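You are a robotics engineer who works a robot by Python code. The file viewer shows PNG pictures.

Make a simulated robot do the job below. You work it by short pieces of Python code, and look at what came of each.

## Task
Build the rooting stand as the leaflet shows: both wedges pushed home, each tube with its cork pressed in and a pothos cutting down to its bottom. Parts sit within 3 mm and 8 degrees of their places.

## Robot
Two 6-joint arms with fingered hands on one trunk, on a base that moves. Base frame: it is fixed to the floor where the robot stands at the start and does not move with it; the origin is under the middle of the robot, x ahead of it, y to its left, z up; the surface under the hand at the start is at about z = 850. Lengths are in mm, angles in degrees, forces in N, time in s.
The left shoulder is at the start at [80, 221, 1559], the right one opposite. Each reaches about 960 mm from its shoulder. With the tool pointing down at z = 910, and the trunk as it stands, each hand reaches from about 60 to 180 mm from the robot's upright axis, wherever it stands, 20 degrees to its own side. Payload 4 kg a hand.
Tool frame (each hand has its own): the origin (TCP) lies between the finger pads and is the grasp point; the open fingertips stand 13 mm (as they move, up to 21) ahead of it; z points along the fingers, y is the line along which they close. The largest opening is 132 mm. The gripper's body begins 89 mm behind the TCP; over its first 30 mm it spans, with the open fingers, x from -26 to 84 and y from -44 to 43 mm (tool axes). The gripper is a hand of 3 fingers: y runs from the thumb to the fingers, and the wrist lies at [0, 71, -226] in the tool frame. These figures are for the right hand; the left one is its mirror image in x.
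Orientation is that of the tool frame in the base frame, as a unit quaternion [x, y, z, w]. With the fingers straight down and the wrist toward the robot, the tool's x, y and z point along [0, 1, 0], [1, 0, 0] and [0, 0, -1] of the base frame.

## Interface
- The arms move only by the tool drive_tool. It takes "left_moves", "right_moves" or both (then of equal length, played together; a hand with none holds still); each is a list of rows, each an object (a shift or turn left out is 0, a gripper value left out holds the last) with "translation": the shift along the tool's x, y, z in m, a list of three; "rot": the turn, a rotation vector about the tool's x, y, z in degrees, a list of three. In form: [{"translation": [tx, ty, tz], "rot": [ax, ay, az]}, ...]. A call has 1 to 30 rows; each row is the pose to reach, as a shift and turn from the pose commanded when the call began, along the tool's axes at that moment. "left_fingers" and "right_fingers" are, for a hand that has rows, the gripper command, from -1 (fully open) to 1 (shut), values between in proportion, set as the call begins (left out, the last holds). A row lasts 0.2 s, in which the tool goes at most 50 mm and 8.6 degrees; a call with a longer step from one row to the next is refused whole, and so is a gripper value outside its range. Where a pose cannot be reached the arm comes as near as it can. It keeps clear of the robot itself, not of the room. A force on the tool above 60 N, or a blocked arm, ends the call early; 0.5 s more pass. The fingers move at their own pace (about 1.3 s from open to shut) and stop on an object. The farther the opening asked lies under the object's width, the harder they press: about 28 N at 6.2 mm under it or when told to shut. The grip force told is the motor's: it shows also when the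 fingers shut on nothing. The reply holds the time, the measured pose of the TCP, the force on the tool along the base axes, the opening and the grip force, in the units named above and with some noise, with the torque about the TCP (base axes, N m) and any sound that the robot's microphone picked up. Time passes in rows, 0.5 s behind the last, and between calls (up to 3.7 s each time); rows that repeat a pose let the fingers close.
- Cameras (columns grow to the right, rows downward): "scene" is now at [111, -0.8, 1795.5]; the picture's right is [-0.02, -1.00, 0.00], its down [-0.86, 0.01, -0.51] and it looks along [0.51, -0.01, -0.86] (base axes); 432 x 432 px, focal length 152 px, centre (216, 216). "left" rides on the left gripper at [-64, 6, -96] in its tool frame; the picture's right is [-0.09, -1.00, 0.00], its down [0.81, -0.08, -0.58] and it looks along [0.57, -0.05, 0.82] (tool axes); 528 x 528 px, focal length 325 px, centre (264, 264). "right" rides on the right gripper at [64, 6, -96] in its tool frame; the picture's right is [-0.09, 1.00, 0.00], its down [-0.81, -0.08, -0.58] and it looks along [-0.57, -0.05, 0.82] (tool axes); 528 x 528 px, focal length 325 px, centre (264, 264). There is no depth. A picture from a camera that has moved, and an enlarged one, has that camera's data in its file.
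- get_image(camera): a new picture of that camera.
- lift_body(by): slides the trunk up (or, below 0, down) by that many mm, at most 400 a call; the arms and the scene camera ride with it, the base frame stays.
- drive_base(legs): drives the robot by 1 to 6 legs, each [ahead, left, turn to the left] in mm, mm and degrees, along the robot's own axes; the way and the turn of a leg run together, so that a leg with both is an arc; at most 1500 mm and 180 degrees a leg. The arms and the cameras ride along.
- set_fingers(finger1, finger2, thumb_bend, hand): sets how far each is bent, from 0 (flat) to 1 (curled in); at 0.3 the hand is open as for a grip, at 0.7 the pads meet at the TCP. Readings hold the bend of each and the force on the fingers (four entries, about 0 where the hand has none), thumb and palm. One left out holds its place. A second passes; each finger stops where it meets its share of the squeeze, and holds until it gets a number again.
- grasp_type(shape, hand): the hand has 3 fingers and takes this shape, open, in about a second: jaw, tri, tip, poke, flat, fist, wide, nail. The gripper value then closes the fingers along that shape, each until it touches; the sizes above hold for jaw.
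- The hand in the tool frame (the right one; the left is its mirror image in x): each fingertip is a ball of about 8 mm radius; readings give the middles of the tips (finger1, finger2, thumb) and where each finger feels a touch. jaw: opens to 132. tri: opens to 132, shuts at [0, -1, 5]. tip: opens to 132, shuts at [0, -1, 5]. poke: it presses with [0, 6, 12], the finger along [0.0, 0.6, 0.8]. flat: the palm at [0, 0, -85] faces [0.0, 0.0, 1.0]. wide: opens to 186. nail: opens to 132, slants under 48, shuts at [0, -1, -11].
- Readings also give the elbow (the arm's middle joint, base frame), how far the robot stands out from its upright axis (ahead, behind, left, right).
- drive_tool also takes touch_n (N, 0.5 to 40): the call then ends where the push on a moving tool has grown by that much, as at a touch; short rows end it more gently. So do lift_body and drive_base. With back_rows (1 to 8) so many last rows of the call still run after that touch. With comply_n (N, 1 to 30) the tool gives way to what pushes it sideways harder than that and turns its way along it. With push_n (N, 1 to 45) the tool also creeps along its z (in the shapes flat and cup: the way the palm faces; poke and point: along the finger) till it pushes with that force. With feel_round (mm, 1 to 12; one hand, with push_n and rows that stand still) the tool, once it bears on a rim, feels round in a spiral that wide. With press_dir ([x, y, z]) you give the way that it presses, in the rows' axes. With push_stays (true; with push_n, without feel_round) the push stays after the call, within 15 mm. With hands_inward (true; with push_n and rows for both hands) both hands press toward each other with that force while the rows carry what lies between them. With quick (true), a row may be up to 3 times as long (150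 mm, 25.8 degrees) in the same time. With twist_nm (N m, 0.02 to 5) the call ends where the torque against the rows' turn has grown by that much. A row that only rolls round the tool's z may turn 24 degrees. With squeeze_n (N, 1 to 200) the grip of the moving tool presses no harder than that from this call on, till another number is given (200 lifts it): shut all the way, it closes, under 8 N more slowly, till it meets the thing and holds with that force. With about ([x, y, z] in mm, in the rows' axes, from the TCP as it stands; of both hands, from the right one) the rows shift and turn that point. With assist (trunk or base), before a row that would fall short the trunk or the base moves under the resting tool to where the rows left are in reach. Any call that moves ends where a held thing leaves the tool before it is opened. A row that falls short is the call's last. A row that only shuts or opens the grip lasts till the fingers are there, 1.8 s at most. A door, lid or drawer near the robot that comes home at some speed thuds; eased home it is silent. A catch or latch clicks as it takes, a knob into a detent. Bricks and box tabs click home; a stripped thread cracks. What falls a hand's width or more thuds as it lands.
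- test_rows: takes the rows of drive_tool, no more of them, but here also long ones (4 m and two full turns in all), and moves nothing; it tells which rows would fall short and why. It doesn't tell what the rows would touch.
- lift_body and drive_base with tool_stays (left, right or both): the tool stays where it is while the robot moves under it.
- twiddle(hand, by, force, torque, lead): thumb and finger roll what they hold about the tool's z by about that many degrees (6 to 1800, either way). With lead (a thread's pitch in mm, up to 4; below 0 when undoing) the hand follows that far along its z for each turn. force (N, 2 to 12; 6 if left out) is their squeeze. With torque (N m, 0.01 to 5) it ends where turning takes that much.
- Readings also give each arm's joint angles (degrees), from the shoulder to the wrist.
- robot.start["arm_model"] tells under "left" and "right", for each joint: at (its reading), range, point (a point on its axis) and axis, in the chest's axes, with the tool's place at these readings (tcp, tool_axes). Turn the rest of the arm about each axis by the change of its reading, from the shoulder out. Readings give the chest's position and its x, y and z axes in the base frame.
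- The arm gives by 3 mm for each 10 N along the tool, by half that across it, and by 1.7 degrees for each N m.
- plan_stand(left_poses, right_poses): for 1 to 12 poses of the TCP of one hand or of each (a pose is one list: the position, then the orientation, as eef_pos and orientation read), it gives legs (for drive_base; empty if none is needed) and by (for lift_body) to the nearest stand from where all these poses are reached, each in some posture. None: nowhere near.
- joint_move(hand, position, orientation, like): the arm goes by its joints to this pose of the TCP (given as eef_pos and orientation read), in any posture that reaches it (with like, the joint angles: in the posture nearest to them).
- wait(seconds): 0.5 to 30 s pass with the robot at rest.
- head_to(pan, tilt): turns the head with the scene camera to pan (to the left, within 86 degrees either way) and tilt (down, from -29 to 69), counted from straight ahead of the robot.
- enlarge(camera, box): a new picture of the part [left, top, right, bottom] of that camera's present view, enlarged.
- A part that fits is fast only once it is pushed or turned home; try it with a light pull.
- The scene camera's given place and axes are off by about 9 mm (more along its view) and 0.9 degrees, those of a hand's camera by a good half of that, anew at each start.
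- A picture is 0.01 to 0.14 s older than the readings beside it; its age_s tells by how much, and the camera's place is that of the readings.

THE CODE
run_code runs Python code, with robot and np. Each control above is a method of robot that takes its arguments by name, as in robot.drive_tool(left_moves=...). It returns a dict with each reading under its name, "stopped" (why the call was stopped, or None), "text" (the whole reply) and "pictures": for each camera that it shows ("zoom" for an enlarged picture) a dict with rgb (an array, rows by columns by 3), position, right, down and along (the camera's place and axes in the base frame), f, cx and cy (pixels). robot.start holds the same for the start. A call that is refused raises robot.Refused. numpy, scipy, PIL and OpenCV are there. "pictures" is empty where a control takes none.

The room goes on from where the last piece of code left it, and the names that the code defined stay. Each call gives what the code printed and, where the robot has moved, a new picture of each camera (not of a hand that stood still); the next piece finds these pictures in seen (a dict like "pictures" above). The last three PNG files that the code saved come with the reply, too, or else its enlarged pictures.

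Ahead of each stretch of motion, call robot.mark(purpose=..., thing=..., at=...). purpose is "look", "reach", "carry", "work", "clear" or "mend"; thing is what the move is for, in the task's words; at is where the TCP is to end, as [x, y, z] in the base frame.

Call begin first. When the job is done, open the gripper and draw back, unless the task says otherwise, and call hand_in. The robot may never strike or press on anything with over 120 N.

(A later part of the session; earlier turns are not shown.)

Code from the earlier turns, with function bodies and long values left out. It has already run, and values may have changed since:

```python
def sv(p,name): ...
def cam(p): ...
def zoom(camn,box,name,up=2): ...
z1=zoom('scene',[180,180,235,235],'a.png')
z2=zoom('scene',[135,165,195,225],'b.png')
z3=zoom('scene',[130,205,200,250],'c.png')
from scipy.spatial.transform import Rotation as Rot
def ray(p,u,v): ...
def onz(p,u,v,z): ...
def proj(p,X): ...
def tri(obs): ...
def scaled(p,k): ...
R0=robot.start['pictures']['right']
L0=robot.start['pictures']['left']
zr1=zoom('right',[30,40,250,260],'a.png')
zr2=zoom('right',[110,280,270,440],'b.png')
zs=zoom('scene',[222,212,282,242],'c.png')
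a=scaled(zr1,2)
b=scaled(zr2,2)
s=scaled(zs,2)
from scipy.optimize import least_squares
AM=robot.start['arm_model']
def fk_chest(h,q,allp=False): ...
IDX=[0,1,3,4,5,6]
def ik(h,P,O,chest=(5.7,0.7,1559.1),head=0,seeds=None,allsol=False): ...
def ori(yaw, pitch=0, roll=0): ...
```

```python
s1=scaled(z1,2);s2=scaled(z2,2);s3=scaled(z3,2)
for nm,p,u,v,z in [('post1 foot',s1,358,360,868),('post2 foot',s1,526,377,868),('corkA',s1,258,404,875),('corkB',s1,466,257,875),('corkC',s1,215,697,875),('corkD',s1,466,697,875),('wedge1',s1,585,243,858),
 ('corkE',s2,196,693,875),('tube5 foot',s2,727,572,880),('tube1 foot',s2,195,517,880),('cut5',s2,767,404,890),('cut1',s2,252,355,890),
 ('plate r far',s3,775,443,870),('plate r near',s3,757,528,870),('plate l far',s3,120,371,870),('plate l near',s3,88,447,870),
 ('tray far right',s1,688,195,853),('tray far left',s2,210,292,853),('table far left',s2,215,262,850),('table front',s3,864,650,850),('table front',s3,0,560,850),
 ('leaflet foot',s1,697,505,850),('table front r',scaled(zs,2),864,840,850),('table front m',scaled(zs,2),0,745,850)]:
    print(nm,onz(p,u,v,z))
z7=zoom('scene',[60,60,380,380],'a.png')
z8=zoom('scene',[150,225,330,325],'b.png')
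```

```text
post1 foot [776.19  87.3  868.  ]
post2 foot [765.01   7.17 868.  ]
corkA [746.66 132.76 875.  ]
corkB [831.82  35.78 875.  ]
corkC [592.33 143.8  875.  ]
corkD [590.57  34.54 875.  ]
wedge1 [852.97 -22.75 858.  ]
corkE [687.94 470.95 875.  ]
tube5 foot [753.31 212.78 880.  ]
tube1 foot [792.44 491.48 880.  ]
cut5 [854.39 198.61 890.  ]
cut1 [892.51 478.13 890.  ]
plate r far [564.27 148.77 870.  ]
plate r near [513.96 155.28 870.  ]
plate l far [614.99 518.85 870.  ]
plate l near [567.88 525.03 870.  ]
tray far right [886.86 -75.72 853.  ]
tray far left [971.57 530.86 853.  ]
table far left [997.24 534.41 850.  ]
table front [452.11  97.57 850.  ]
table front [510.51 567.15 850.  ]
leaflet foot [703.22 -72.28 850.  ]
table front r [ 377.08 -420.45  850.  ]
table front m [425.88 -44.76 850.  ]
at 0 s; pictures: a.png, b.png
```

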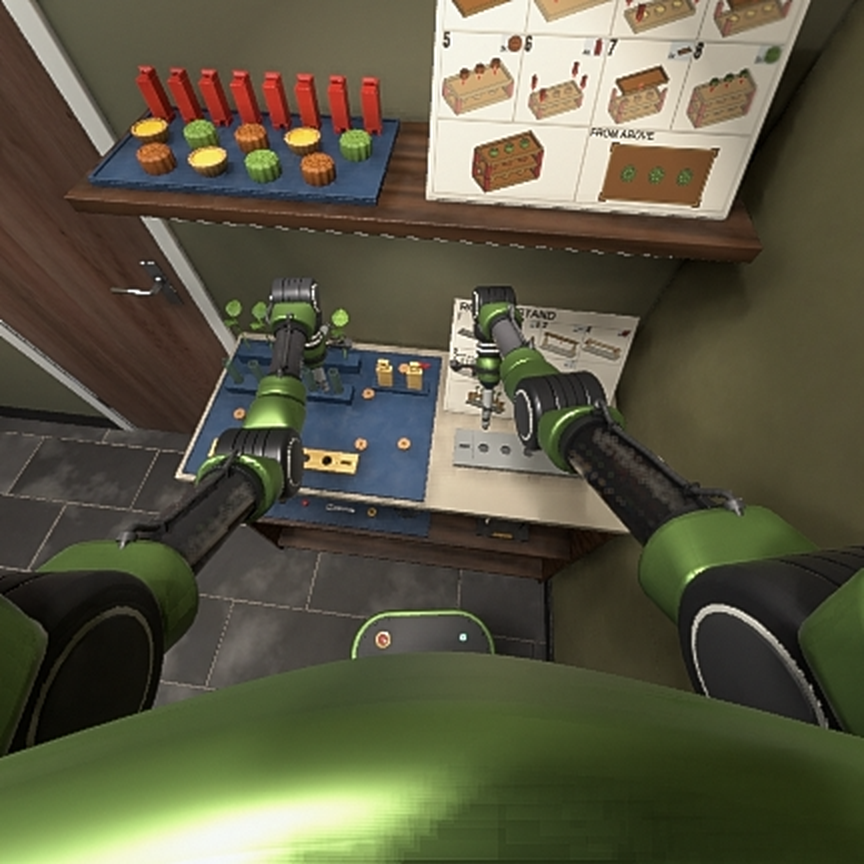

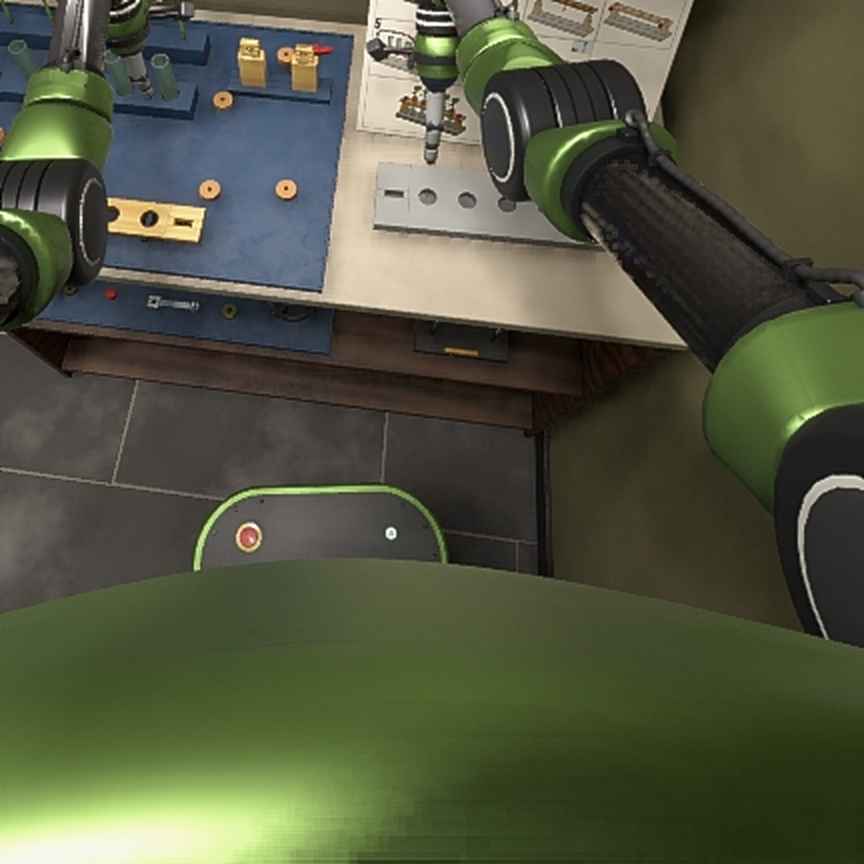

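```python
TH=-7.5
U=np.array([np.cos(np.radians(TH)),np.sin(np.radians(TH)),0]);V=np.array([-U[1],U[0],0]);Z=np.array([0,0,1.])
def uv(P): P=np.array(P,float); return np.array([P@U,P@V,P[2]])
def xy(u,v,z): return u*U+v*V+z*Z
s7=scaled(z7,2);s8=scaled(z8,2)
for nm,p,u,v,z in [('floor wall',s8,537,435,0),('floor wall',s8,538,575,0),('plinth r',s8,530,432,0),('plinth l',s8,68,376,0),('base front',s8,320,487,250),('base front',s8,320,487,300),('table r front',s8,686,349,850),('table edge rcam',R0,200,435,850),('table edge rcam',R0,270,437,850),
  ('leaflet foot r',R0,268,421,850),('leaflet foot l',R0,333,0,850),('leaflet foot',s1,697,505,850)]:
    print(nm,uv(onz(p,u,v,z)))
def onu(p,u,v,uu):
    o,d=ray(p,u,v); return o+d*(uu-o@U)/(d@U)
for uu in(925,):
    P=onu(s7,415,124,uu);print('shelf back',uv(P))
    for px in((67,196),(762,250),(430,220)): print('shelf front top',uv(onz(s7,*px,P[2])))
    uf=uv(onz(s7,430,220,P[2]))[0]
    print('shelf front bottom',uv(onu(s7,430,236,uf)))
    print('leaflet top',uv(onu(s7,455,298,uu)),uv(onu(s7,640,317,uu)))
print(tri([(s7,640,317),(R0,528,528)]))
```

```text
floor wall [ 456.69 -462.79    0.  ]
floor wall [ 172.7  -453.97    0.  ]
plinth r [ 461.49 -446.83    0.  ]
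plinth l [462.81 660.27   0.  ]
base front [264.34  24.79 250.  ]
base front [259.36  24.43 300.  ]
table r front [ 421.33 -433.7   850.  ]
table edge rcam [ 576.4  -462.63  850.  ]
table edge rcam [ 673.46 -463.89  850.  ]
leaflet foot r [ 668.74 -422.73  850.  ]
leaflet foot l [684.4  10.3 850. ]
leaflet foot [706.64  20.12 850.  ]
shelf back [ 925.    118.51 1440.93]
shelf front top [ 646.98  608.51 1440.93]
shelf front top [ 636.3  -385.72 1440.93]
shelf front top [ 650.79   63.28 1440.93]
shelf front bottom [ 650.79   62.8  1415.66]
leaflet top [ 925.     19.7  1050.86] [ 925.   -451.35 1037.87]
(array([ 941.98, -640.51,  939.08]), [10.15, 10.15])
at 0 s; pictures: none, as the robot has not moved
```

```python
def _zero(h):
    P,O,pts=fk_chest(h,np.zeros(7),True); return P,O,pts
ZL={h:_zero(h) for h in('left','right')}
def axes0(h):
    m=AM[h];R=np.eye(3);out=[]
    for i in range(7):
        ax=np.array(m['axis'][i]); out.append(R@ax)
        if i==2: continue
        R=R@Rot.from_rotvec(ax/np.linalg.norm(ax)*np.radians(-m['at'][i])).as_matrix()
    return out
for h in ZL: print(h,ZL[h][0],ZL[h][1].T,np.array(ZL[h][2]),np.array(axes0(h)))
```

```text
left [ 168.59  220.63 -934.52] [[ 0.    1.    0.  ]
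 [ 0.76 -0.    0.65]
 [ 0.65  0.   -0.76]] [[  73.7   220.5   104.1 ]
 [  74.1   220.5     0.5 ]
 [  74.51  220.5  -112.08]
 [ 113.47  220.62 -374.44]
 [  76.02  220.64 -484.04]
 [  76.87  220.68 -716.59]
 [  77.09  220.68 -786.58]] [[-0. -0.  1.]
 [ 0. -1. -0.]
 [ 0.  0.  0.]
 [-0. -1. -0.]
 [-0. -0.  1.]
 [-0. -1. -0.]
 [-0. -0.  1.]]
right [ 168.41 -220.88 -934.61] [[ 0.    1.    0.  ]
 [ 0.76 -0.    0.65]
 [ 0.65  0.   -0.76]] [[  73.7  -221.1   104.  ]
 [  74.1  -221.1     0.4 ]
 [  74.56 -221.06 -112.16]
 [ 113.48 -221.04 -374.44]
 [  75.98 -221.03 -484.07]
 [  76.82 -221.   -716.66]
 [  77.06 -220.98 -786.69]] [[ 0.  0. -1.]
 [-0. -1. -0.]
 [ 0.  0.  0.]
 [-0. -1. -0.]
 [ 0.  0. -1.]
 [-0. -1. -0.]
 [ 0.  0. -1.]]
at 0 s; pictures: none, as the robot has not moved
```

```python
def aik(h,P,O,chest,head):
    P0,O0,pts=ZL[h]
    Rz=Rot.from_euler('z',head,degrees=True).as_matrix()
    Pc=Rz.T@(np.array(P)-np.array(chest)); Oc=Rz.T@O
    W=Pc+Oc@(O0.T@(pts[5]-P0))
    sh=pts[1]; d=W-sh
    az=np.arctan2(d[1],d[0]); r=np.hypot(d[0],d[1]); z=d[2]
    a=(pts[3]-sh)[[0,2]]; b=(pts[5]-pts[3])[[0,2]]
    la,lb=np.linalg.norm(a),np.linalg.norm(b); D=np.hypot(r,z)
    if D>la+lb-0.5: return None,D
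    aa=np.arctan2(a[0],-a[1]); ab=np.arctan2(b[0],-b[1])
    e=np.arccos((D*D-la*la-lb*lb)/(2*la*lb))
    q4=e+aa-ab
    q2=np.arctan2(r,-z)-np.arctan2(lb*np.sin(e),la+lb*np.cos(e))-aa
    Ra=Rot.from_euler('z',az).as_matrix()@Rot.from_euler('y',-(q2+q4)).as_matrix()
    Rw=Ra.T@Oc@O0.T
    e1,e2,e3=Rot.from_matrix(Rw).as_euler('ZYZ',degrees=True)
    sg=1 if h=='left' else -1
    wrap=lambda x:(x+180)%360-180
    out=[np.array([sg*np.degrees(az),np.degrees(q2),0,np.degrees(q4),sg*e1,-e2,sg*e3]),
         np.array([sg*np.degrees(az),np.degrees(q2),0,np.degrees(q4),sg*wrap(e1+180),e2,sg*wrap(e3+180)])]
    return out,D
def margin(h,q):
    rg=np.array(AM[h]['range']); m=np.minimum(q-rg[:,0],rg[:,1]-q); return m[IDX].min()
st=robot.start
print(aik('right',st['right_eef_pos'],Rot.from_quat(st['right_orientation']).as_matrix(),st['chest position'],0))
T={'post1':(758,188,935),'post2':(757,107,935),'corkA':(723,229,872),'corkB':(820,144,872),'corkC':(568,220,872),'corkD':(581,111,872),'corkE':(620,557,872),'w1':(848,100,865),'w2':(630,400,865),
 'tube1':(720,590,950),'tube5':(720,309,950),'plate':(516,408,872),'slotL':(571,-52,935),'slotR':(571,-389,935),'mid':(571,-220,950),'h5hi':(571,-338,1070),'h1hi':(571,-102,1070)}
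def scan(h,su,sv,hz,yaws,names=None,pitch=0,head=TH,roll=0):
    ch=xy(su,sv,hz)
    for n in (names or T):
        s=''
        for y in yaws:
            o,D=aik(h,xy(*T[n]),ori(y+TH,pitch,roll),ch,head)
            if o is None: s+=f' | {y}: far {D:.0f}'.ljust(38)
            else:
                q=o[0]; s+=f' | {y}: {"ok" if margin(h,q)>0 else "NO"} {q[0]:.0f} {q[1]:.0f} {q[3]:.0f} {q[4]:.0f} {q[5]:.0f} {q[6]:.0f}'.ljust(38)
        print(n.ljust(6),s)
for h in('right','left'):
    print(h); scan(h,115,0,1400,(0,90,180,-90))
```

```text
([array([  -5.94,   50.63,    0.  ,   21.32,    4.19, -112.04,    6.06]), array([  -5.94,   50.63,    0.  ,   21.32, -175.81,  112.04, -173.94])], np.float64(718.7669799652192))
right
post1   | 0: far 796                          | 90: far 782                         | 180: ok -39 47 47 -27 -64 -135      | -90: ok -31 52 37 36 -70 114       
post2   | 0: far 757                          | 90: far 734                         | 180: ok -33 36 66 -22 -69 -145      | -90: ok -24 42 56 37 -81 114       
corkA   | 0: far 812                          | 90: far 805                         | 180: ok -44 51 29 -34 -54 -122      | -90: far 722                       
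corkB   | 0: far 847                          | 90: far 825                         | 180: far 734                        | -90: far 759                       
corkC   | 0: ok -44 45 41 30 -113 50          | 90: NO -53 47 36 -25 -115 -41       | 180: ok -55 25 74 -33 -76 -124      | -90: ok -44 24 77 29 -72 132       
corkD   | 0: NO -36 31 65 28 -127 47          | 90: NO -46 29 68 -33 -123 -56       | 180: ok -46 13 92 -29 -76 -134      | -90: ok -34 14 90 33 -81 125       
corkE   | 0: far 974                          | 90: far 999                         | 180: far 909                        | -90: far 882                       
w1      | 0: far 855                          | 90: far 827                         | 180: far 738                        | -90: far 770                       
w2      | 0: far 862                          | 90: far 877                         | 180: far 787                        | -90: far 770                       
tube1   | 0: far 1035                         | 90: far 1054                        | 180: far 959                        | -90: far 938                       
tube5   | 0: far 833                          | 90: far 833                         | 180: far 737                        | -90: far 737                       
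plate   | 0: far 803                          | 90: far 830                         | 180: far 744                        | -90: ok -60 51 28 27 -46 137       
slotL   | 0: NO -20 18 95 26 -149 39          | 90: NO -32 14 102 -45 -130 -84      | 180: ok -29 -0 120 -18 -83 -155     | -90: ok -14 6 113 40 -103 119      
slotR   | 0: NO 20 18 95 -26 -149 -39         | 90: ok 14 6 113 -40 -103 -119       | 180: ok 28 -0 120 18 -83 155        | -90: NO 32 14 102 45 -130 84       
mid     | 0: NO -0 15 103 0 -158 0            | 90: NO -11 6 115 -47 -120 -104      | 180: NO -0 -6 128 -0 -82 -180       | -90: NO 10 6 115 47 -119 104       
h5hi    | 0: NO 14 26 109 -58 -169 -69        | 90: NO 7 16 125 -50 -123 -132       | 180: ok 21 10 135 14 -106 168       | -90: NO 26 21 117 63 -139 113      
h1hi    | 0: NO -15 26 109 58 -169 69         | 90: NO -26 21 117 -63 -140 -113     | 180: ok -21 10 134 -14 -106 -168    | -90: NO -7 16 125 50 -123 132      
left
post1   | 0: NO -3 46 49 3 -135 4             | 90: ok 4 32 74 42 -104 98           | 180: NO -4 21 92 -3 -72 -176        | -90: ok -10 33 72 -42 -108 -92     
post2   | 0: NO -10 48 45 9 -133 14           | 90: ok -4 32 74 41 -99 104          | 180: ok -13 22 89 -9 -72 -167       | -90: ok -18 37 66 -41 -111 -84     
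corkA   | 0: NO 1 38 53 -1 -131 -1            | 90: ok 8 25 74 41 -103 90           | 180: NO 1 13 92 1 -65 179           | -90: ok -7 25 74 -41 -102 -91      
corkB   | 0: far 768                          | 90: ok -1 45 40 40 -86 87           | 180: ok -8 30 67 -6 -57 -171        | -90: ok -13 52 27 -39 -90 -73      
corkC   | 0: NO -0 11 95 0 -146 0             | 90: ok 10 1 107 43 -110 94          | 180: NO -0 -10 119 -0 -68 -180      | -90: ok -11 1 107 -43 -110 -94     
corkD   | 0: NO -13 15 89 14 -143 22          | 90: ok -6 3 105 41 -100 106         | 180: ok -19 -5 114 -13 -70 -161     | -90: NO -25 8 98 -42 -118 -82      
corkE   | 0: NO 34 38 53 -25 -123 -42         | 90: NO 43 35 57 32 -119 56          | 180: ok 43 18 85 27 -73 136         | -90: ok 32 20 82 -34 -80 -122      
w1      | 0: far 802                          | 90: far 730                         | 180: ok -12 37 53 -10 -51 -165      | -90: far 753                       
w2      | 0: NO 19 26 72 -18 -135 -28         | 90: NO 30 20 81 39 -117 74          | 180: ok 26 5 101 17 -70 153         | -90: ok 14 12 93 -39 -92 -110      
tube1   | 0: far 741                          | 90: far 725                         | 180: ok 39 36 70 25 -74 141         | -90: ok 29 39 64 -35 -82 -121      
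tube5   | 0: NO 8 39 64 -9 -143 -14           | 90: NO 17 30 80 43 -116 91          | 180: ok 11 17 100 7 -77 170         | -90: ok 2 26 86 -42 -105 -106      
plate   | 0: NO 25 10 97 -26 -141 -40         | 90: NO 38 6 101 40 -127 71          | 180: ok 36 -9 117 23 -75 145        | -90: ok 20 -4 113 -37 -92 -117     
slotL   | 0: NO -31 25 85 32 -141 51          | 90: ok -28 11 106 35 -94 128        | 180: ok -41 8 109 -25 -85 -144      | -90: NO -42 23 89 -41 -133 -71     
slotR   | 0: far 796                          | 90: ok -55 52 38 26 -58 137         | 180: far 725                        | -90: far 816                       
mid     | 0: NO -44 44 55 34 -125 58          | 90: ok -44 26 86 28 -83 138         | 180: ok -55 27 84 -32 -86 -130      | -90: NO -53 45 53 -29 -128 -49     
h5hi    | 0: far 726                          | 90: ok -52 46 71 24 -84 147         | 180: ok -61 50 64 -34 -91 -127      | -90: far 744                       
h1hi    | 0: NO -35 37 89 50 -151 75          | 90: ok -33 25 111 34 -107 142       | 180: ok -46 24 113 -29 -104 -149    | -90: NO -46 36 91 -53 -146 -85
at 0 s; pictures: none, as the robot has not moved
```

```python
for sv in(0,40):
  for roll in(0,15,25,-15):
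    print('sv',sv,'roll',roll, 'tool z',uv(ori(180+TH,0,roll)[:,2])); scan('left',115,sv,1350,(180,),['post1','post2','slotL','slotR'],roll=roll)
print('plate');
for sv in (200,250,300): scan('left',115,sv,1350,(180,),['plate','mid'])
T['wL']=(550,-52,965);T['wR']=(550,-389,965)
for roll in(0,15,25,35):
    print('roll',roll,uv(ori(-90+TH,0,roll)[:,2])); scan('left',115,0,1350,(180,-90),['w1','wL'],roll=roll)
for roll in(0,-15,-25):
    print('roll',roll,uv(ori(90+TH,0,roll)[:,2])); scan('left',115,0,1350,(90,),['w2','wR'],roll=roll)
```

```text
sv 0 roll 0 tool z [ 0.  0. -1.]
post1   | 180: NO -4 23 97 -2 -80 -177       
post2   | 180: ok -13 25 94 -8 -80 -169      
slotL   | 180: ok -41 12 114 -25 -93 -148    
slotR   | 180: ok -63 59 32 -37 -74 -112     
sv 0 roll 15 tool z [ 0.   -0.26 -0.97]
post1   | 180: NO 3 23 96 14 -78 -175        
post2   | 180: ok -6 23 96 7 -77 -167        
slotL   | 180: ok -35 6 120 -12 -85 -143     
slotR   | 180: ok -61 45 58 -29 -72 -113     
sv 0 roll 25 tool z [ 0.   -0.42 -0.91]
post1   | 180: NO 7 22 94 24 -77 -175        
post2   | 180: ok -2 22 95 18 -74 -167       
slotL   | 180: ok -30 2 122 -2 -78 -142      
slotR   | 180: ok -59 38 68 -25 -67 -110     
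sv 0 roll -15 tool z [-0.    0.26 -0.97]
post1   | 180: NO -10 24 94 -18 -80 -178     
post2   | 180: ok -19 27 90 -24 -81 -170     
slotL   | 180: ok -47 17 105 -38 -98 -152    
slotR   | 180: far 763                       
sv 40 roll 0 tool z [ 0.  0. -1.]
post1   | 180: NO -8 24 96 -5 -80 -173       
post2   | 180: ok -17 26 92 -11 -79 -165     
slotL   | 180: ok -45 15 109 -27 -93 -144    
slotR   | 180: far 745                       
sv 40 roll 15 tool z [ 0.   -0.26 -0.97]
post1   | 180: ok -2 23 96 11 -78 -171       
post2   | 180: ok -11 24 94 4 -76 -163       
slotL   | 180: ok -39 9 115 -15 -85 -139     
slotR   | 180: ok -62 53 42 -32 -66 -107     
sv 40 roll 25 tool z [ 0.   -0.42 -0.91]
post1   | 180: ok 3 22 95 21 -76 -171        
post2   | 180: ok -7 22 94 15 -73 -163       
slotL   | 180: ok -35 5 118 -6 -78 -137      
slotR   | 180: ok -61 45 56 -27 -63 -106     
sv 40 roll -15 tool z [-0.    0.26 -0.97]
post1   | 180: NO -15 25 92 -21 -80 -174     
post2   | 180: ok -23 29 86 -26 -81 -166     
slotL   | 180: ok -50 21 99 -39 -98 -149     
slotR   | 180: far 798                       
plate
plate   | 180: NO -3 -16 132 -2 -76 -177     
mid     | 180: far 733                       
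plate   | 180: ok -14 -15 131 -9 -77 -167    
mid     | 180: far 777                       
plate   | 180: ok -24 -12 129 -15 -79 -159   
mid     | 180: far 822                       
roll 0 [ 0.  0. -1.]
w1      | 180: ok -12 37 62 -9 -59 -167       | -90: far 734                       
wL      | 180: ok -43 12 119 -27 -99 -149     | -90: NO -44 25 99 -51 -143 -83     
roll 15 [ 0.26 -0.   -0.97]
w1      | 180: ok -6 35 64 9 -57 -170         | -90: ok -18 44 49 -43 -92 -69      
wL      | 180: ok -36 6 125 -13 -91 -143      | -90: NO -49 19 107 -56 -136 -75    
roll 25 [ 0.42 -0.   -0.91]
w1      | 180: NO -2 34 63 21 -55 -174        | -90: ok -19 36 60 -46 -89 -64      
wL      | 180: ok -31 2 128 -4 -84 -140       | -90: NO -52 15 111 -60 -131 -68    
roll 35 [ 0.57 -0.   -0.82]
w1      | 180: NO 1 34 59 34 -53 -178         | -90: ok -20 30 68 -50 -84 -57      
wL      | 180: ok -26 -2 129 6 -76 -139       | -90: NO -56 11 113 -64 -126 -60    
roll 0 [ 0.  0. -1.]
w2      | 90: NO 30 21 88 42 -123 80         
wR      | 90: ok -56 49 56 22 -72 146        
roll -15 [ 0.26 -0.   -0.97]
w2      | 90: NO 33 13 98 46 -116 71         
wR      | 90: ok -61 43 67 9 -68 145         
roll -25 [ 0.42 -0.   -0.91]
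w2      | 90: ok 36 8 102 50 -110 63         
wR      | 90: ok -64 39 71 -0 -64 145
at 0 s; pictures: none, as the robot has not moved
```

```python
def fmap(h,P,O,su=115,svs=range(-120,341,40),hzs=(1550,1500,1450,1400,1350,1300,1250),label=''):
    print(label,h); print('      ',' '.join(f'{s:5d}' for s in svs))
    for hz in hzs:
        row=[]
        for sv in svs:
            o,D=aik(h,P,O,xy(su,sv,hz),TH)
            if o is None or D>708: row.append('    .')
            elif margin(h,o[0])<2: row.append('    x')
            else: row.append(f'{o[0][6]:5.0f}')
        print(hz,' ',' '.join(row))
fmap('left',xy(*T['wL']),ori(-90+TH,0,25),label='wL -90 r25')
fmap('left',xy(*T['w1']),ori(180+TH,0,25),label='w1 180 r25')
fmap('right',xy(*T['wL']),ori(-90+TH,0,0),label='wL -90 r0')
fmap('right',xy(*T['w1']),ori(180+TH,0,0),label='w1 180 r0')
fmap('left',xy(*T['w2']),ori(90+TH,0,-20),label='w2 90 r-20')
fmap('left',xy(*T['wR']),ori(90+TH,0,-20),label='wR 90 r-20')
fmap('right',xy(*T['w2']),ori(90+TH,0,0),label='w2 90')
fmap('right',xy(*T['wR']),ori(90+TH,0,0),label='wR 90')
```

```text
wL -90 r25 left
        -120   -80   -40     0    40    80   120   160   200   240   280   320
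1550     -49   -45   -42   -38   -35   -31   -27   -22     .     .     .     .
1500     -55   -52     x     x     x     x     x     x   -23     .     .     .
1450       x     x     x     x     x     x     x     x     x     x     .     .
1400       x     x     x     x     x     x     x     x     x     x     .     .
1350       x     x     x     x     x     x     x     x     x     x     x     .
1300       x     x     x     x     x     x     x     x     x     x     x     .
1250       x     x     x     x     x     x     x     x     x     x     x     .
w1 180 r25 left
        -120   -80   -40     0    40    80   120   160   200   240   280   320
1550       .     .     .     .     .     .     .     .     .     .     .     .
1500       .     .     .     .     .     .     .     .     .     .     .     .
1450     158   164   170     x     x     .     .     .     .     .     .     .
1400     168     x     x     x     x  -169  -164  -159     .     .     .     .
1350       x     x     x     x  -169  -165  -161  -157  -152  -148     .     .
1300       x     x     x     x  -167  -163  -159  -155  -151  -147  -143     .
1250       x     x     x  -168  -164  -161  -157  -154  -150  -147  -143  -139
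wL -90 r0 right
        -120   -80   -40     0    40    80   120   160   200   240   280   320
1550     119   116   112   107   103    98    93    88    84    79     x     x
1500     124   121   117   112   108   103    99    94     x     x     x     x
1450     129   125   122   118   114   109   105     x     x     x     x     x
1400     133   130   127   123   120     x     x     x     x     x     x     x
1350     138   135   132     x     x     x     x     x     x     x     x     x
1300     142     x     x     x     x     x     x     x     x     x     x     x
1250       x     x     x     x     x     x     x     x     x     x     x     x
w1 180 r0 right
        -120   -80   -40     0    40    80   120   160   200   240   280   320
1550       .     .     .     .     .     .     .     .     .     .     .     .
1500       .     .     .     .     .     .     .     .     .     .     .     .
1450       .     .     .     .     .     .     .     .  -162  -168     x     x
1400       .     .     .     .     .  -148  -154  -160  -165  -170     x     x
1350       .     .     .     .  -147  -153  -158  -162  -167     x     x     x
1300       .     .     .  -146  -151  -155  -160  -164  -168     x     x     x
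1250       .     .     .  -149  -153  -157  -161  -165  -169     x     x     x
w2 90 r-20 left
        -120   -80   -40     0    40    80   120   160   200   240   280   320
1550      28    34    38    42    46    50    55    59    63    68    73    78
1500      36    41    45    49    53    57    61    65    70    74    79    84
1450      43    47    51    55    59    63    67    71    75    80    85    90
1400      49    53    57    61    65    68    72    77    81    86    90    95
1350       x     x     x     x    71    75    78    83    87    91    95   100
1300       x     x     x     x     x     x    85    89    93    97   101   105
1250       x     x     x     x     x     x     x    95    99   103   106   110
wR 90 r-20 left
        -120   -80   -40     0    40    80   120   160   200   240   280   320
1550     134   137   138     .     .     .     .     .     .     .     .     .
1500     136   138   140   142     .     .     .     .     .     .     .     .
1450     138   140   142   143   145     .     .     .     .     .     .     .
1400     139   141   143   144   146     .     .     .     .     .     .     .
1350     140   142   143   145   146   147     .     .     .     .     .     .
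1300     141   143   144   145   146   148     .     .     .     .     .     .
1250     142   143   145   146   147   148     .     .     .     .     .     .
w2 90 right
        -120   -80   -40     0    40    80   120   160   200   240   280   320
1550       .     .     .     .     .     .     .     .     .     .     .     .
1500       .     .     .     .     .     .     .     .     .     .     .   -48
1450       .     .     .     .     .     .     .     .     .     .   -48   -54
1400       .     .     .     .     .     .     .     .     .   -48     x     x
1350       .     .     .     .     .     .     .     .     .     x     x     x
1300       .     .     .     .     .     .     .     .     x     x     x     x
1250       .     .     .     .     .     .     .     .     x     x     x     x
wR 90 right
        -120   -80   -40     0    40    80   120   160   200   240   280   320
1550     -93   -98  -103  -107  -112  -116  -119  -123  -125  -128  -129  -130
1500     -99  -103  -108  -112  -117  -120  -124  -127  -130  -132  -134  -135
1450    -105  -109  -113  -118  -122  -125  -128  -131  -134  -136  -138  -139
1400       x     x  -119  -123  -127  -130  -133  -135  -138  -140  -141  -142
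1350       x     x     x     x  -132  -135  -138  -140  -141  -143  -144  -145
1300       x     x     x     x     x     x  -142  -144  -145  -146  -147  -148
1250       x     x     x     x     x     x     x  -148  -149  -150  -150  -150
at 0 s; pictures: none, as the robot has not moved
```

```python
from scipy.spatial.transform import Slerp
from scipy.interpolate import CubicSpline, PchipInterpolator
ST=dict(robot.start); LOG=[]; VIEWS=[]
def pose(h,s=None):
    s=s or ST; return np.array(s[h+'_eef_pos'],float),Rot.from_quat(s[h+'_orientation']).as_matrix()
def tori(yaw,pitch=0,roll=0): return ori(yaw+TH,pitch,roll)
def upd(r):
    for k,v in r.items():
        if k!='pictures': ST[k]=v
    LOG.append({k:v for k,v in r.items() if k!='pictures'}); return r
def show(h='left'):
    P,O=pose(h)
    print(f"t={ST['time']} stop={ST.get('stopped')} {h} uvz={uv(P)} F={uv(ST[h+'_wrist_force'])} M={uv(ST[h+'_moment'])} gap={ST[h+'_finger_gap']} grip={ST[h+'_gripper_force']} q={ST[h+'_joint angles']} z={uv(O[:,2])} y={uv(O[:,1])}")
def plan(P0,O0,wps,n=None,vmax=40,wmax=7.5,ease=True,rnd=25):
    # smooth path through waypoints [(P,O)], corners rounded
    Ps=[P0]+[np.array(w[0],float) for w in wps]; Os=[O0]+[w[1] for w in wps]
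    seg=[max(np.linalg.norm(Ps[i+1]-Ps[i])/vmax,np.degrees(Rot.from_matrix(Os[i].T@Os[i+1]).magnitude())/wmax,1e-3) for i in range(len(wps))]
    s=np.r_[0,np.cumsum(seg)]; L=s[-1]
    sl=Slerp(s,Rot.from_matrix(np.array(Os)))
    if n is None: n=max(1,int(np.ceil(L+(1.5 if ease and L>1 else 0))))
    if ease and n>=4:
        w=np.ones(n); w[0]=w[-1]=0.35; w[1]=w[-2]=0.85
    else: w=np.ones(n)
    ts=np.minimum(np.cumsum(w)/w.sum()*L,L); Ps=np.array(Ps)
    lin=lambda t:np.array([np.interp(t,s,Ps[:,k]) for k in range(3)])
    out=[]
    for t in ts:
        d=min(rnd/vmax,t,L-t)
        out.append((np.mean([lin(t+x) for x in np.linspace(-d,d,7)],0),sl(t).as_matrix()))
    return out
def torows(P0,O0,path):
    return [{'translation':(O0.T@(P-P0)/1000).tolist(),'rot':np.degrees(Rot.from_matrix(O0.T@O).as_rotvec()).tolist()} for P,O in path]
def mk(h,wps,**k):
    P0,O0=pose(h); path=plan(P0,O0,wps,**k); return torows(P0,O0,path),path
def chk(h,path,every=3):
    ch=np.array(ST['chest position']); hd=ST['robot x, y, heading'][2]
    for i,(P,O) in enumerate(path):
        if i%every and i!=len(path)-1: continue
        o,D=aik(h,P,O,ch,hd); W=P+O@np.array([0,70.7,-225.6])
        print(i,uv(P).round(),'wrist',uv(W).round(),'D%.0f'%D,None if o is None else o[0][IDX].round())
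def snap(c,tag=''):
    r=robot.get_image(camera=c); p=r['pictures'][c]; p['tag']=tag; p['cam']=c
    if c!='scene': p['tcp']=pose(c,r) if c+'_eef_pos' in r else pose(c)
    VIEWS.append(p); return p
OR=ori(-90-15,0,-80); print(OR.T)
lw=[((640,200,1085),ori(-60,15,15)),((573,153,1075),ori(-140,0,15))]
rw=[((520,-200,1050),ori(-50,20,-25)),((290,-270,1159),OR)]
lr,lp=mk('left',lw); rr,rp=mk('right',rw,n=len(lr)); print(len(lr))
chk('left',lp);chk('right',rp)
print(robot.test_rows(left_moves=lr,right_moves=rr)['text'])
```

```text
[[ 0.17 -0.04 -0.98]
 [-0.26 -0.97  0.  ]
 [-0.95  0.25 -0.17]]
23
0 [ 691.  313. 1030.] wrist [ 650.  304. 1263.] D673 [  -0.   38.   54.   -2. -105.   -2.]
3 [ 667.  304. 1046.] wrist [ 661.  264. 1279.] D673 [  -4.   39.   54.  -16. -114.  -16.]
6 [ 642.  294. 1063.] wrist [ 661.  215. 1285.] D670 [  -9.   39.   56.  -32. -119.  -34.]
9 [ 616.  285. 1080.] wrist [ 646.  163. 1280.] D661 [ -14.   37.   59.  -50. -120.  -53.]
12 [ 597.  272. 1083.] wrist [ 594.  144. 1282.] D616 [ -16.   27.   75.  -56. -112.  -73.]
15 [ 581.  257. 1080.] wrist [ 535.  154. 1288.] D561 [ -16.   18.   90.  -51. -100.  -90.]
18 [ 565.  242. 1078.] wrist [ 489.  179. 1292.] D516 [ -14.   11.  101.  -40.  -88. -106.]
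21 [ 550.  228. 1075.] wrist [ 460.  210. 1293.] D489 [ -10.    6.  107.  -24.  -78. -124.]
22 [ 548.  226. 1075.] wrist [ 457.  214. 1293.] D487 [ -10.    6.  107.  -22.  -77. -127.]
0 [645. -73. 988.] wrist [ 720.  -64. 1212.] D718 [  -6.   50.   23.    5. -114.    8.]
3 [ 612.  -91. 1008.] wrist [ 720.  -82. 1218.] D712 [  -4.   47.   30.   13. -125.   24.]
6 [ 577. -111. 1029.] wrist [ 717. -112. 1219.] D704 [  -1.   43.   37.   24. -134.   45.]
9 [ 542. -130. 1050.] wrist [ 706. -151. 1218.] D691 [   2.   39.   45.   38. -139.   69.]
12 [ 489. -154. 1076.] wrist [ 679. -183. 1214.] D668 [   5.   32.   56.   52. -145.   96.]
15 [ 435. -179. 1103.] wrist [ 643. -223. 1207.] D641 [   9.   25.   67.   67. -147.  125.]
18 [ 381. -204. 1130.] wrist [ 596. -272. 1201.] D609 [  15.   17.   77.   78. -148.  150.]
21 [ 329. -227. 1156.] wrist [ 541. -322. 1198.] D576 [  22.   10.   86.   85. -148.  171.]
22 [ 323. -230. 1159.] wrist [ 534. -329. 1198.] D571 [  23.    9.   87.   86. -148.  174.]
left hand would fall short: row 5, 6, 7, 8, 9, 10, 11, 12, 13, 14 (row 5: joint 5 at its end (1 is at the shoulder); short by 6.0 mm and 3.0 degrees; another posture of the arm reaches the last pose; with assist the robot looks for a place from which the rows are in reach)
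right hand would fall short: row 2, 3, 4, 5, 6, 7, 8, 9, 10, 11, 12, 13, 14, 15, 16, 17, 18, 19, 20, 21, 22, 23 (row 2: joint 5 at its end (1 is at the shoulder); short by 14.0 mm and 5.0 degrees; the last pose is in reach with the trunk moved by -450.0 mm; with assist the robot looks for a place from which the rows are in reach)
left fingertips at the last pose, as now bent (base frame): [[508.0, 113.0, 1068.0], [522.0, 95.0, 1074.0], [629.0, 200.0, 1072.0]]
right fingertips at the last pose, as now bent (base frame): [[265.0, -340.0, 1148.0], [261.0, -339.0, 1171.0], [302.0, -196.0, 1159.0]]
at 0 s; pictures: scene
```

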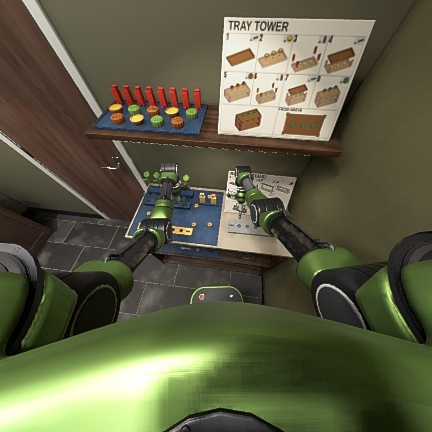

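```python
def lori(yaw,fwd=0,right=0,th=None):
    # yaw in table axes, then lean: tool z toward +u by fwd, toward -v by right
    th=TH if th is None else th
    R_=Rot.from_euler('z',th,degrees=True).as_matrix()
    return R_@Rot.from_rotvec(np.radians([-right,-fwd,0])).as_matrix()@ori(yaw)
OR=ori(-90-15,0,80); print(OR.T)
lw=[((670,200,1075),lori(-45,32,0,0)),((620,175,1080),lori(-95,22,0,0)),((573,153,1075),ori(-140,0,15))]
rw=[((590,-180,1050),lori(-25,35,0,0)),((450,-230,1120),lori(-70,62,0,0)),((290,-270,1159),OR)]
lr,lp=mk('left',lw); rr,rp=mk('right',rw,n=len(lr)); print(len(lr))
chk('left',lp);chk('right',rp)
print(robot.test_rows(left_moves=lr,right_moves=rr)['text'])
```

```text
[[ 0.17 -0.04  0.98]
 [-0.26 -0.97  0.  ]
 [ 0.95 -0.25 -0.17]]
21
0 [ 691.  313. 1031.] wrist [ 645.  303. 1263.] D669 [  -0.   37.   56.   -2. -104.   -2.]
3 [ 665.  299. 1052.] wrist [ 611.  263. 1280.] D628 [  -4.   30.   71.  -15. -109.  -19.]
6 [ 638.  286. 1074.] wrist [ 568.  226. 1292.] D583 [  -8.   23.   84.  -29. -107.  -38.]
9 [ 618.  272. 1077.] wrist [ 546.  201. 1291.] D565 [ -11.   19.   89.  -38. -103.  -58.]
12 [ 598.  259. 1079.] wrist [ 520.  179. 1288.] D545 [-14.  15.  94. -44. -97. -77.]
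15 [ 577.  245. 1078.] wrist [ 488.  185. 1289.] D516 [-13.  11. 101. -40. -87. -96.]
18 [ 557.  232. 1076.] wrist [ 463.  206. 1292.] D493 [ -11.    7.  106.  -28.  -79. -118.]
20 [ 548.  226. 1075.] wrist [ 457.  214. 1293.] D487 [ -10.    6.  107.  -22.  -77. -127.]
0 [647. -72. 989.] wrist [ 710.  -68. 1217.] D707 [  -6.   44.   35.    5. -117.    8.]
3 [ 629.  -86. 1018.] wrist [ 631. -109. 1253.] D614 [  -3.   24.   75.   12. -121.   18.]
6 [ 609. -101. 1047.] wrist [ 543. -140. 1271.] D526 [  -1.   10.   98.   17. -111.   26.]
9 [ 562. -125. 1074.] wrist [ 453. -196. 1272.] D449 [   5.   -4.  115.   28. -101.   32.]
12 [ 512. -151. 1101.] wrist [ 361. -240. 1260.] D393 [ 15. -19. 126.  41. -89.  31.]
15 [ 449. -180. 1127.] wrist [ 260. -265. 1239.] D359 [ 28. -35. 133.  58. -77.  21.]
18 [ 359. -216. 1150.] wrist [ 137. -273. 1209.] D357 [  73.  -50.  133.   74. -101.   -5.]
20 [ 323. -230. 1159.] wrist [  93. -271. 1198.] D367 [ 111.  -51.  131.   70. -133.  -15.]
right hand would fall short: row 1, 2, 3, 4, 5, 6, 7, 8, 9, 10, 11, 12, 13, 14, 15, 16, 17, 18, 19, 20, 21 (row 1: joint 5 at its end (1 is at the shoulder); short by 5.0 mm and 2.0 degrees; no clear posture reaches the last pose from here; it does with the base -71.0 mm ahead and 71.0 to the left; it does with the tool turned by [-4.0, -14.0, 0.0] degrees about the base axes; with assist the robot looks for a place from which the rows are in reach)
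left fingertips at the last pose, as now bent (base frame): [[508.0, 113.0, 1068.0], [522.0, 95.0, 1074.0], [629.0, 200.0, 1072.0]]
right fingertips at the last pose, as now bent (base frame): [[274.0, -343.0, 1171.0], [270.0, -342.0, 1148.0], [310.0, -198.0, 1159.0]]
at 0 s; pictures: scene
```

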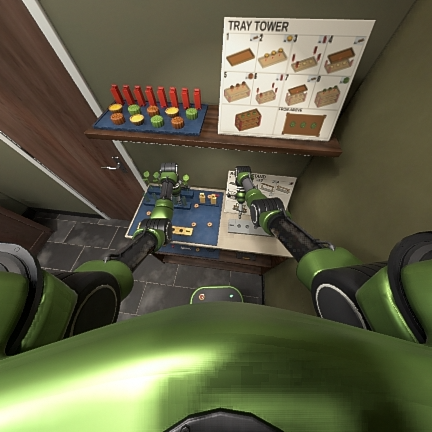

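```python
OR=ori(-90+5,0,80); PR=np.array([160+5.7,-245,1559-345])-OR@np.array([0,70.7,-225.6]); print(PR)
lw=[((670,235,1075),lori(-45,32,0,0)),((533,306,1075),ori(-120,0,15))]
rw=[((612,-160,1020),lori(-5,28,0,0)),((520,-155,1100),lori(-40,58,0,0)),(PR,OR)]
lr,lp=mk('left',lw); rr,rp=mk('right',rw,n=len(lr)); print(len(lr))
chk('left',lp);chk('right',rp)
print(robot.test_rows(left_moves=lr,right_moves=rr)['text'])
for nm,P,O in [('post1',(758,188,935),tori(180,0,15)),('slotL',(571,-52,935),tori(180,0,15)),('post2',(757,107,935),tori(180,0,20)),('slotR',(571,-389,935),tori(180,0,20)),('slotRhi',(571,-389,980),tori(180,0,20)),('pre',(680,200,1075),tori(-140,0,15))]:
    print(nm,aik('left',xy(*P),O,xy(75+7,95-3,1340),TH-20))
```

```text
[ 380.87 -155.21 1174.82]
18
0 [ 690.  315. 1031.] wrist [ 645.  305. 1263.] D669 [  -0.   37.   56.   -2. -104.   -2.]
3 [ 662.  317. 1053.] wrist [ 609.  281. 1280.] D627 [  -2.   29.   71.  -16. -108.  -21.]
6 [ 632.  321. 1074.] wrist [ 562.  262. 1292.] D579 [  -4.   22.   85.  -28. -106.  -42.]
9 [ 590.  336. 1075.] wrist [ 515.  280. 1292.] D539 [ -1.  15.  96. -33. -99. -67.]
12 [ 548.  351. 1075.] wrist [ 469.  300. 1292.] D502 [  2.   9. 104. -32. -91. -91.]
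15 [ 505.  367. 1075.] wrist [ 425.  321. 1292.] D469 [   6.    3.  111.  -27.  -82. -115.]
17 [ 488.  373. 1075.] wrist [ 407.  330. 1293.] D457 [   8.    1.  114.  -23.  -78. -125.]
0 [647. -72. 989.] wrist [ 707.  -65. 1218.] D705 [  -6.   43.   37.    5. -117.    7.]
3 [ 630.  -78. 1016.] wrist [ 602.  -87. 1250.] D596 [  -6.   20.   81.    5. -116.   11.]
6 [ 588.  -82. 1054.] wrist [ 497. -127. 1268.] D493 [  -4.    4.  106.   15. -106.   23.]
9 [ 542.  -85. 1095.] wrist [ 393. -151. 1267.] D413 [ -4. -13. 122.  22. -86.  33.]
12 [ 483.  -93. 1129.] wrist [ 308. -193. 1253.] D367 [  3. -28. 131.  42. -70.  29.]
15 [ 422. -101. 1162.] wrist [ 227. -218. 1226.] D354 [ 12. -42. 133.  71. -61.  13.]
17 [ 398. -104. 1175.] wrist [ 196. -221. 1214.] D357 [ 16. -47. 133.  84. -61.   6.]
right hand would fall short: row 1, 2, 3, 4, 5, 6, 7, 8, 9, 10, 11, 12, 13, 14, 15, 16, 17, 18 (row 1: joint 5 at its end (1 is at the shoulder); short by 5.0 mm and 2.0 degrees; the last pose is in reach with the trunk moved by -800.0 mm; with assist the robot looks for a place from which the rows are in reach)
left fingertips at the last pose, as now bent (base frame): [[485.0, 247.0, 1068.0], [505.0, 235.0, 1074.0], [569.0, 370.0, 1072.0]]
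right fingertips at the last pose, as now bent (base frame): [[391.0, -228.0, 1187.0], [387.0, -228.0, 1163.0], [375.0, -80.0, 1175.0]]
post1 ([array([  16.58,   18.2 ,    0.  ,  104.92,    9.22,  -81.57, -168.93]), array([  16.58,   18.2 ,    0.  ,  104.92, -170.78,   81.57,   11.07])], np.float64(497.760699801979))
slotL ([array([ -24.39,    7.58,    0.  ,  119.85,  -18.11,  -88.41, -136.03]), array([-24.39,   7.58,   0.  , 119.85, 161.89,  88.41,  43.97])], np.float64(425.9332246144902))
post2 ([array([   8.94,   18.74,    0.  ,  103.01,    7.77,  -78.24, -160.09]), array([   8.94,   18.74,    0.  ,  103.01, -172.23,   78.24,   19.91])], np.float64(506.35786169653085))
slotR ([array([ -44.99,   47.64,    0.  ,   53.48,  -30.62,  -68.8 , -104.74]), array([-44.99,  47.64,   0.  ,  53.48, 149.38,  68.8 ,  75.26])], np.float64(674.6969400811606))
slotRhi ([array([ -44.99,   49.04,    0.  ,   58.39,  -29.56,  -74.26, -108.08]), array([-44.99,  49.04,   0.  ,  58.39, 150.44,  74.26,  71.92])], np.float64(663.1965173131546))
pre ([array([   8.33,   21.97,    0.  ,  130.19,  -24.69, -113.13, -140.68]), array([  8.33,  21.97,   0.  , 130.19, 155.31, 113.13,  39.32])], np.float64(371.98588575220646))
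at 0 s; pictures: scene
```

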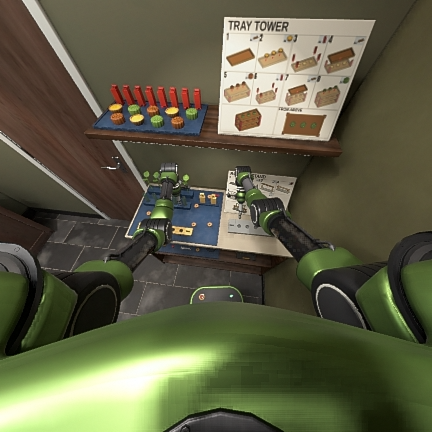

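```python
def tst(h,wps,pr=True):
    P0,O0=pose(h); t=robot.test_rows(**{h+'_moves':torows(P0,O0,[(np.array(p,float),o) for p,o in wps])})['text']
    if pr: print(t.split('\n')[0][:400])
    return t
w1=((620,-158,1000),lori(0,25,0,0))
tst('right',[w1])
for W in [(165,-245,1214),(200,-245,1214),(230,-230,1214),(200,-221,1180),(260,-230,1230),(200,-260,1180)]:
    P=np.array(W)-OR@np.array([0,70.7,-225.6]); print(W,aik('right',P,OR,ST['chest position'],0)[0][0]); tst('right',[w1,((520,-155,1100),lori(-40,58,0,0)),(P,OR)])
```

```text
right hand would fall short: row 1 (row 1: joint 5 at its end (1 is at the shoulder); short by 21.0 mm and 25.0 degrees; another posture of the arm reaches the last pose; with assist the robot looks for a place from which the rows are in reach)
(165, -245, 1214) [ 16.15 -47.47   0.   133.01  83.72 -61.49   5.55]
right hand would fall short: row 1, 2, 3 (row 1: joint 5 at its end (1 is at the shoulder); short by 21.0 mm and 25.0 degrees; the last pose is in reach with the trunk moved by -800.0 mm; with assist the robot looks for a place from which the rows are in reach)
(200, -245, 1214) [ 11.6  -41.57   0.   131.18  81.19 -57.52  10.92]
right hand would fall short: row 1, 2, 3 (row 1: joint 5 at its end (1 is at the shoulder); short by 21.0 mm and 25.0 degrees; another posture of the arm reaches the last pose; with assist the robot looks for a place from which the rows are in reach)
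(230, -230, 1214) [  3.69 -36.79   0.   129.28  77.93 -50.25  16.19]
right hand would fall short: row 1, 2, 3 (row 1: joint 5 at its end (1 is at the shoulder); short by 21.0 mm and 25.0 degrees; another posture of the arm reaches the last pose; with assist the robot looks for a place from which the rows are in reach)
(200, -221, 1180) [  0.32 -41.06   0.   125.26  84.98 -45.67   5.83]
right hand would fall short: row 1, 2, 3 (row 1: joint 5 at its end (1 is at the shoulder); short by 21.0 mm and 25.0 degrees; another posture of the arm reaches the last pose; with assist the robot looks for a place from which the rows are in reach)
(260, -230, 1230) [  3.07 -31.72   0.   129.5   73.53 -50.96  23.02]
right hand would fall short: row 1, 2, 3 (row 1: joint 5 at its end (1 is at the shoulder); short by 21.0 mm and 25.0 degrees; another posture of the arm reaches the last pose; with assist the robot looks for a place from which the rows are in reach)
(200, -260, 1180) [ 18.26 -40.03   0.   124.89  84.02 -63.52   4.52]
right hand would fall short: row 1, 2, 3 (row 1: joint 5 at its end (1 is at the shoulder); short by 21.0 mm and 25.0 degrees; the last pose is in reach with the trunk moved by -650.0 mm; with assist the robot looks for a place from which the rows are in reach)
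at 0 s; pictures: scene
```

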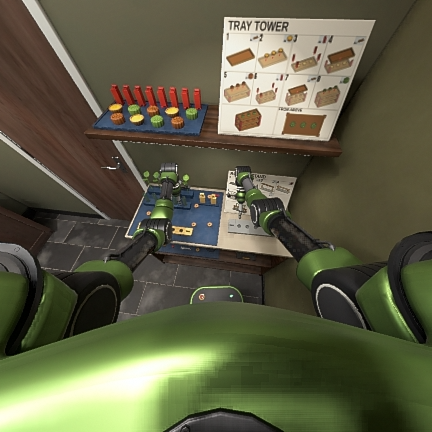

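```python
def chest():
    return np.array(ST['chest position'],float),np.array(ST['chest axes'],float).T
def fkw(h,q):
    c,Rc=chest(); P,O=fk_chest(h,q); return c+Rc@P,Rc@O
def jpath(h,qs,P1,O1,n):
    # path by joints from the present pose via the joint sets qs, ends pinned to the real poses
    P0,O0=pose(h); Q=np.array([ST[h+'_joint angles']]+list(qs),float)
    d=np.r_[0,np.cumsum(np.linalg.norm(np.diff(Q,axis=0),axis=1))]; d/=d[-1]
    f=PchipInterpolator(d,Q); ts=np.linspace(0,1,200); F=[fkw(h,f(t)) for t in ts]
    e0=P0-F[0][0]; e1=P1-F[-1][0]; r0=Rot.from_matrix(O0@F[0][1].T).as_rotvec(); r1=Rot.from_matrix(O1@F[-1][1].T).as_rotvec()
    F=[(p+e0*(1-t)+e1*t,Rot.from_rotvec(r0*(1-t)+r1*t).as_matrix()@o) for (p,o),t in zip(F,ts)]
    s=np.r_[0,np.cumsum([max(np.linalg.norm(F[i+1][0]-F[i][0])/42,np.degrees(Rot.from_matrix(F[i][1].T@F[i+1][1]).magnitude())/7.6) for i in range(199)])]
    if n is None: n=int(np.ceil(s[-1]+1.5))
    w=np.ones(n); w[0]=w[-1]=0.35; w[1]=w[-2]=0.85
    idx=np.round(np.interp(np.cumsum(w)/w.sum()*s[-1],s,np.arange(200))).astype(int)
    path=[F[i] for i in idx]; return torows(P0,O0,path),path
PR=np.array([200,-232,1205])-OR@np.array([0,70.7,-225.6]); qR=aik('right',PR,OR,ST['chest position'],0)[0][0]; print(PR,qR)
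rr,rp=jpath('right',[qR],PR,OR,len(lr))
chk('right',rp,2)
print(robot.test_rows(left_moves=lr,right_moves=rr)['text'])
```

```text
[ 415.17 -142.21 1165.82] [  5.55 -41.7    0.   129.72  81.8  -51.3   10.08]
0 [647. -67. 976.] wrist [ 713.  -66. 1203.] D717 [  -6.   48.   25.    6. -112.    6.]
2 [635. -46. 932.] wrist [ 671.  -90. 1162.] D699 [  -4.   36.   40.   15. -106.    6.]
4 [616. -27. 909.] wrist [ 617. -115. 1129.] D673 [ -3.  24.  54.  25. -98.   7.]
6 [593. -16. 909.] wrist [ 557. -137. 1109.] D640 [ -1.  13.  67.  34. -91.   8.]
8 [565. -13. 931.] wrist [ 489. -158. 1102.] D598 [ -0.   2.  80.  44. -83.   8.]
10 [534. -20. 972.] wrist [ 419. -175. 1108.] D549 [  1.  -9.  93.  54. -75.   9.]
12 [ 500.  -35. 1026.] wrist [ 352. -188. 1128.] D496 [  3. -20. 105.  63. -67.   9.]
14 [ 466.  -57. 1092.] wrist [ 288. -198. 1161.] D438 [  4. -31. 118.  72. -59.  10.]
16 [ 436.  -82. 1153.] wrist [ 238. -203. 1197.] D385 [  5. -40. 128.  80. -53.  10.]
17 [ 430.  -87. 1166.] wrist [ 229. -204. 1205.] D375 [  6. -42. 130.  82. -51.  10.]
every row is in reach
left fingertips at the last pose, as now bent (base frame): [[485.0, 247.0, 1068.0], [505.0, 235.0, 1074.0], [569.0, 370.0, 1072.0]]
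right fingertips at the last pose, as now bent (base frame): [[425.0, -215.0, 1178.0], [421.0, -215.0, 1154.0], [409.0, -67.0, 1166.0]]
at 0 s; pictures: scene
```

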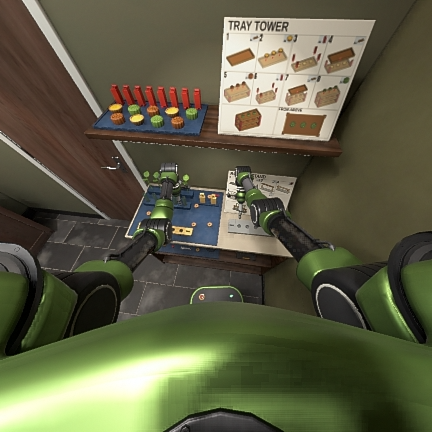

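```python
rr,rp=jpath('right',[[-5,36,0,54,8,-104,7],[-2,10,0,95,28,-88,8],qR],PR,OR,len(lr))
chk('right',rp,2)
tips=np.array([[12,74,5],[-12,74,5],[0,-75,4]])
for P,O in rp: print(uv(P+O@tips[0]).round(),uv(P+O@tips[2]).round(),end=' | ')
print(robot.test_rows(left_moves=lr,right_moves=rr)['text'])
```

```text
0 [658. -69. 986.] wrist [ 719.  -63. 1214.] D716 [  -6.   49.   25.    4. -112.    6.]
2 [703. -57. 995.] wrist [ 706.  -72. 1231.] D696 [  -5.   41.   43.    6. -106.    7.]
4 [ 728.  -46. 1018.] wrist [ 671.  -90. 1244.] D657 [  -4.   32.   61.   10. -100.    7.]
6 [ 717.  -32. 1055.] wrist [ 616. -112. 1253.] D601 [ -3.  22.  79.  18. -94.   7.]
8 [ 666.  -22. 1086.] wrist [ 534. -140. 1244.] D535 [ -2.   8.  96.  30. -86.   8.]
10 [ 599.  -23. 1113.] wrist [ 448. -164. 1227.] D478 [  0.  -6. 109.  43. -77.   8.]
12 [ 535.  -35. 1143.] wrist [ 367. -183. 1218.] D430 [  2. -19. 119.  56. -68.   9.]
14 [ 481.  -56. 1163.] wrist [ 297. -196. 1211.] D397 [  4. -30. 126.  69. -60.  10.]
16 [ 438.  -82. 1167.] wrist [ 239. -203. 1206.] D377 [  5. -40. 129.  80. -53.  10.]
17 [ 430.  -87. 1166.] wrist [ 229. -204. 1205.] D375 [  6. -42. 130.  82. -51.  10.]
[730. -48. 984.] [584. -78. 979.] | [754. -43. 997.] [609. -71. 973.] | [ 774.  -39. 1013.] [633. -63. 970.] | [ 787.  -36. 1032.] [653. -55. 970.] | [ 792.  -34. 1055.] [666. -45. 976.] | [ 787.  -32. 1079.] [670. -33. 987.] | [ 773.  -30. 1105.] [ 665.  -20. 1002.] | [ 748.  -31. 1128.] [ 650.   -7. 1019.] | [ 714.  -36. 1143.] [ 622.    5. 1031.] | [ 678.  -44. 1154.] [ 593.   14. 1046.] | [ 642.  -54. 1167.] [ 563.   21. 1064.] | [ 607.  -67. 1178.] [ 533.   24. 1085.] | [ 573.  -83. 1187.] [ 504.   24. 1107.] | [ 543.  -99. 1192.] [ 480.   20. 1126.] | [ 513. -117. 1192.] [ 458.   13. 1143.] | [ 485. -135. 1188.]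 [ 438.    3. 1156.] | [ 462. -151. 1181.] [ 423.   -8. 1163.] | [ 453. -158. 1177.] [ 418.  -13. 1165.] | every row is in reach
left fingertips at the last pose, as now bent (base frame): [[485.0, 247.0, 1068.0], [505.0, 235.0, 1074.0], [569.0, 370.0, 1072.0]]
right fingertips at the last pose, as now bent (base frame): [[425.0, -215.0, 1178.0], [421.0, -215.0, 1154.0], [409.0, -67.0, 1166.0]]
at 0 s; pictures: scene
```

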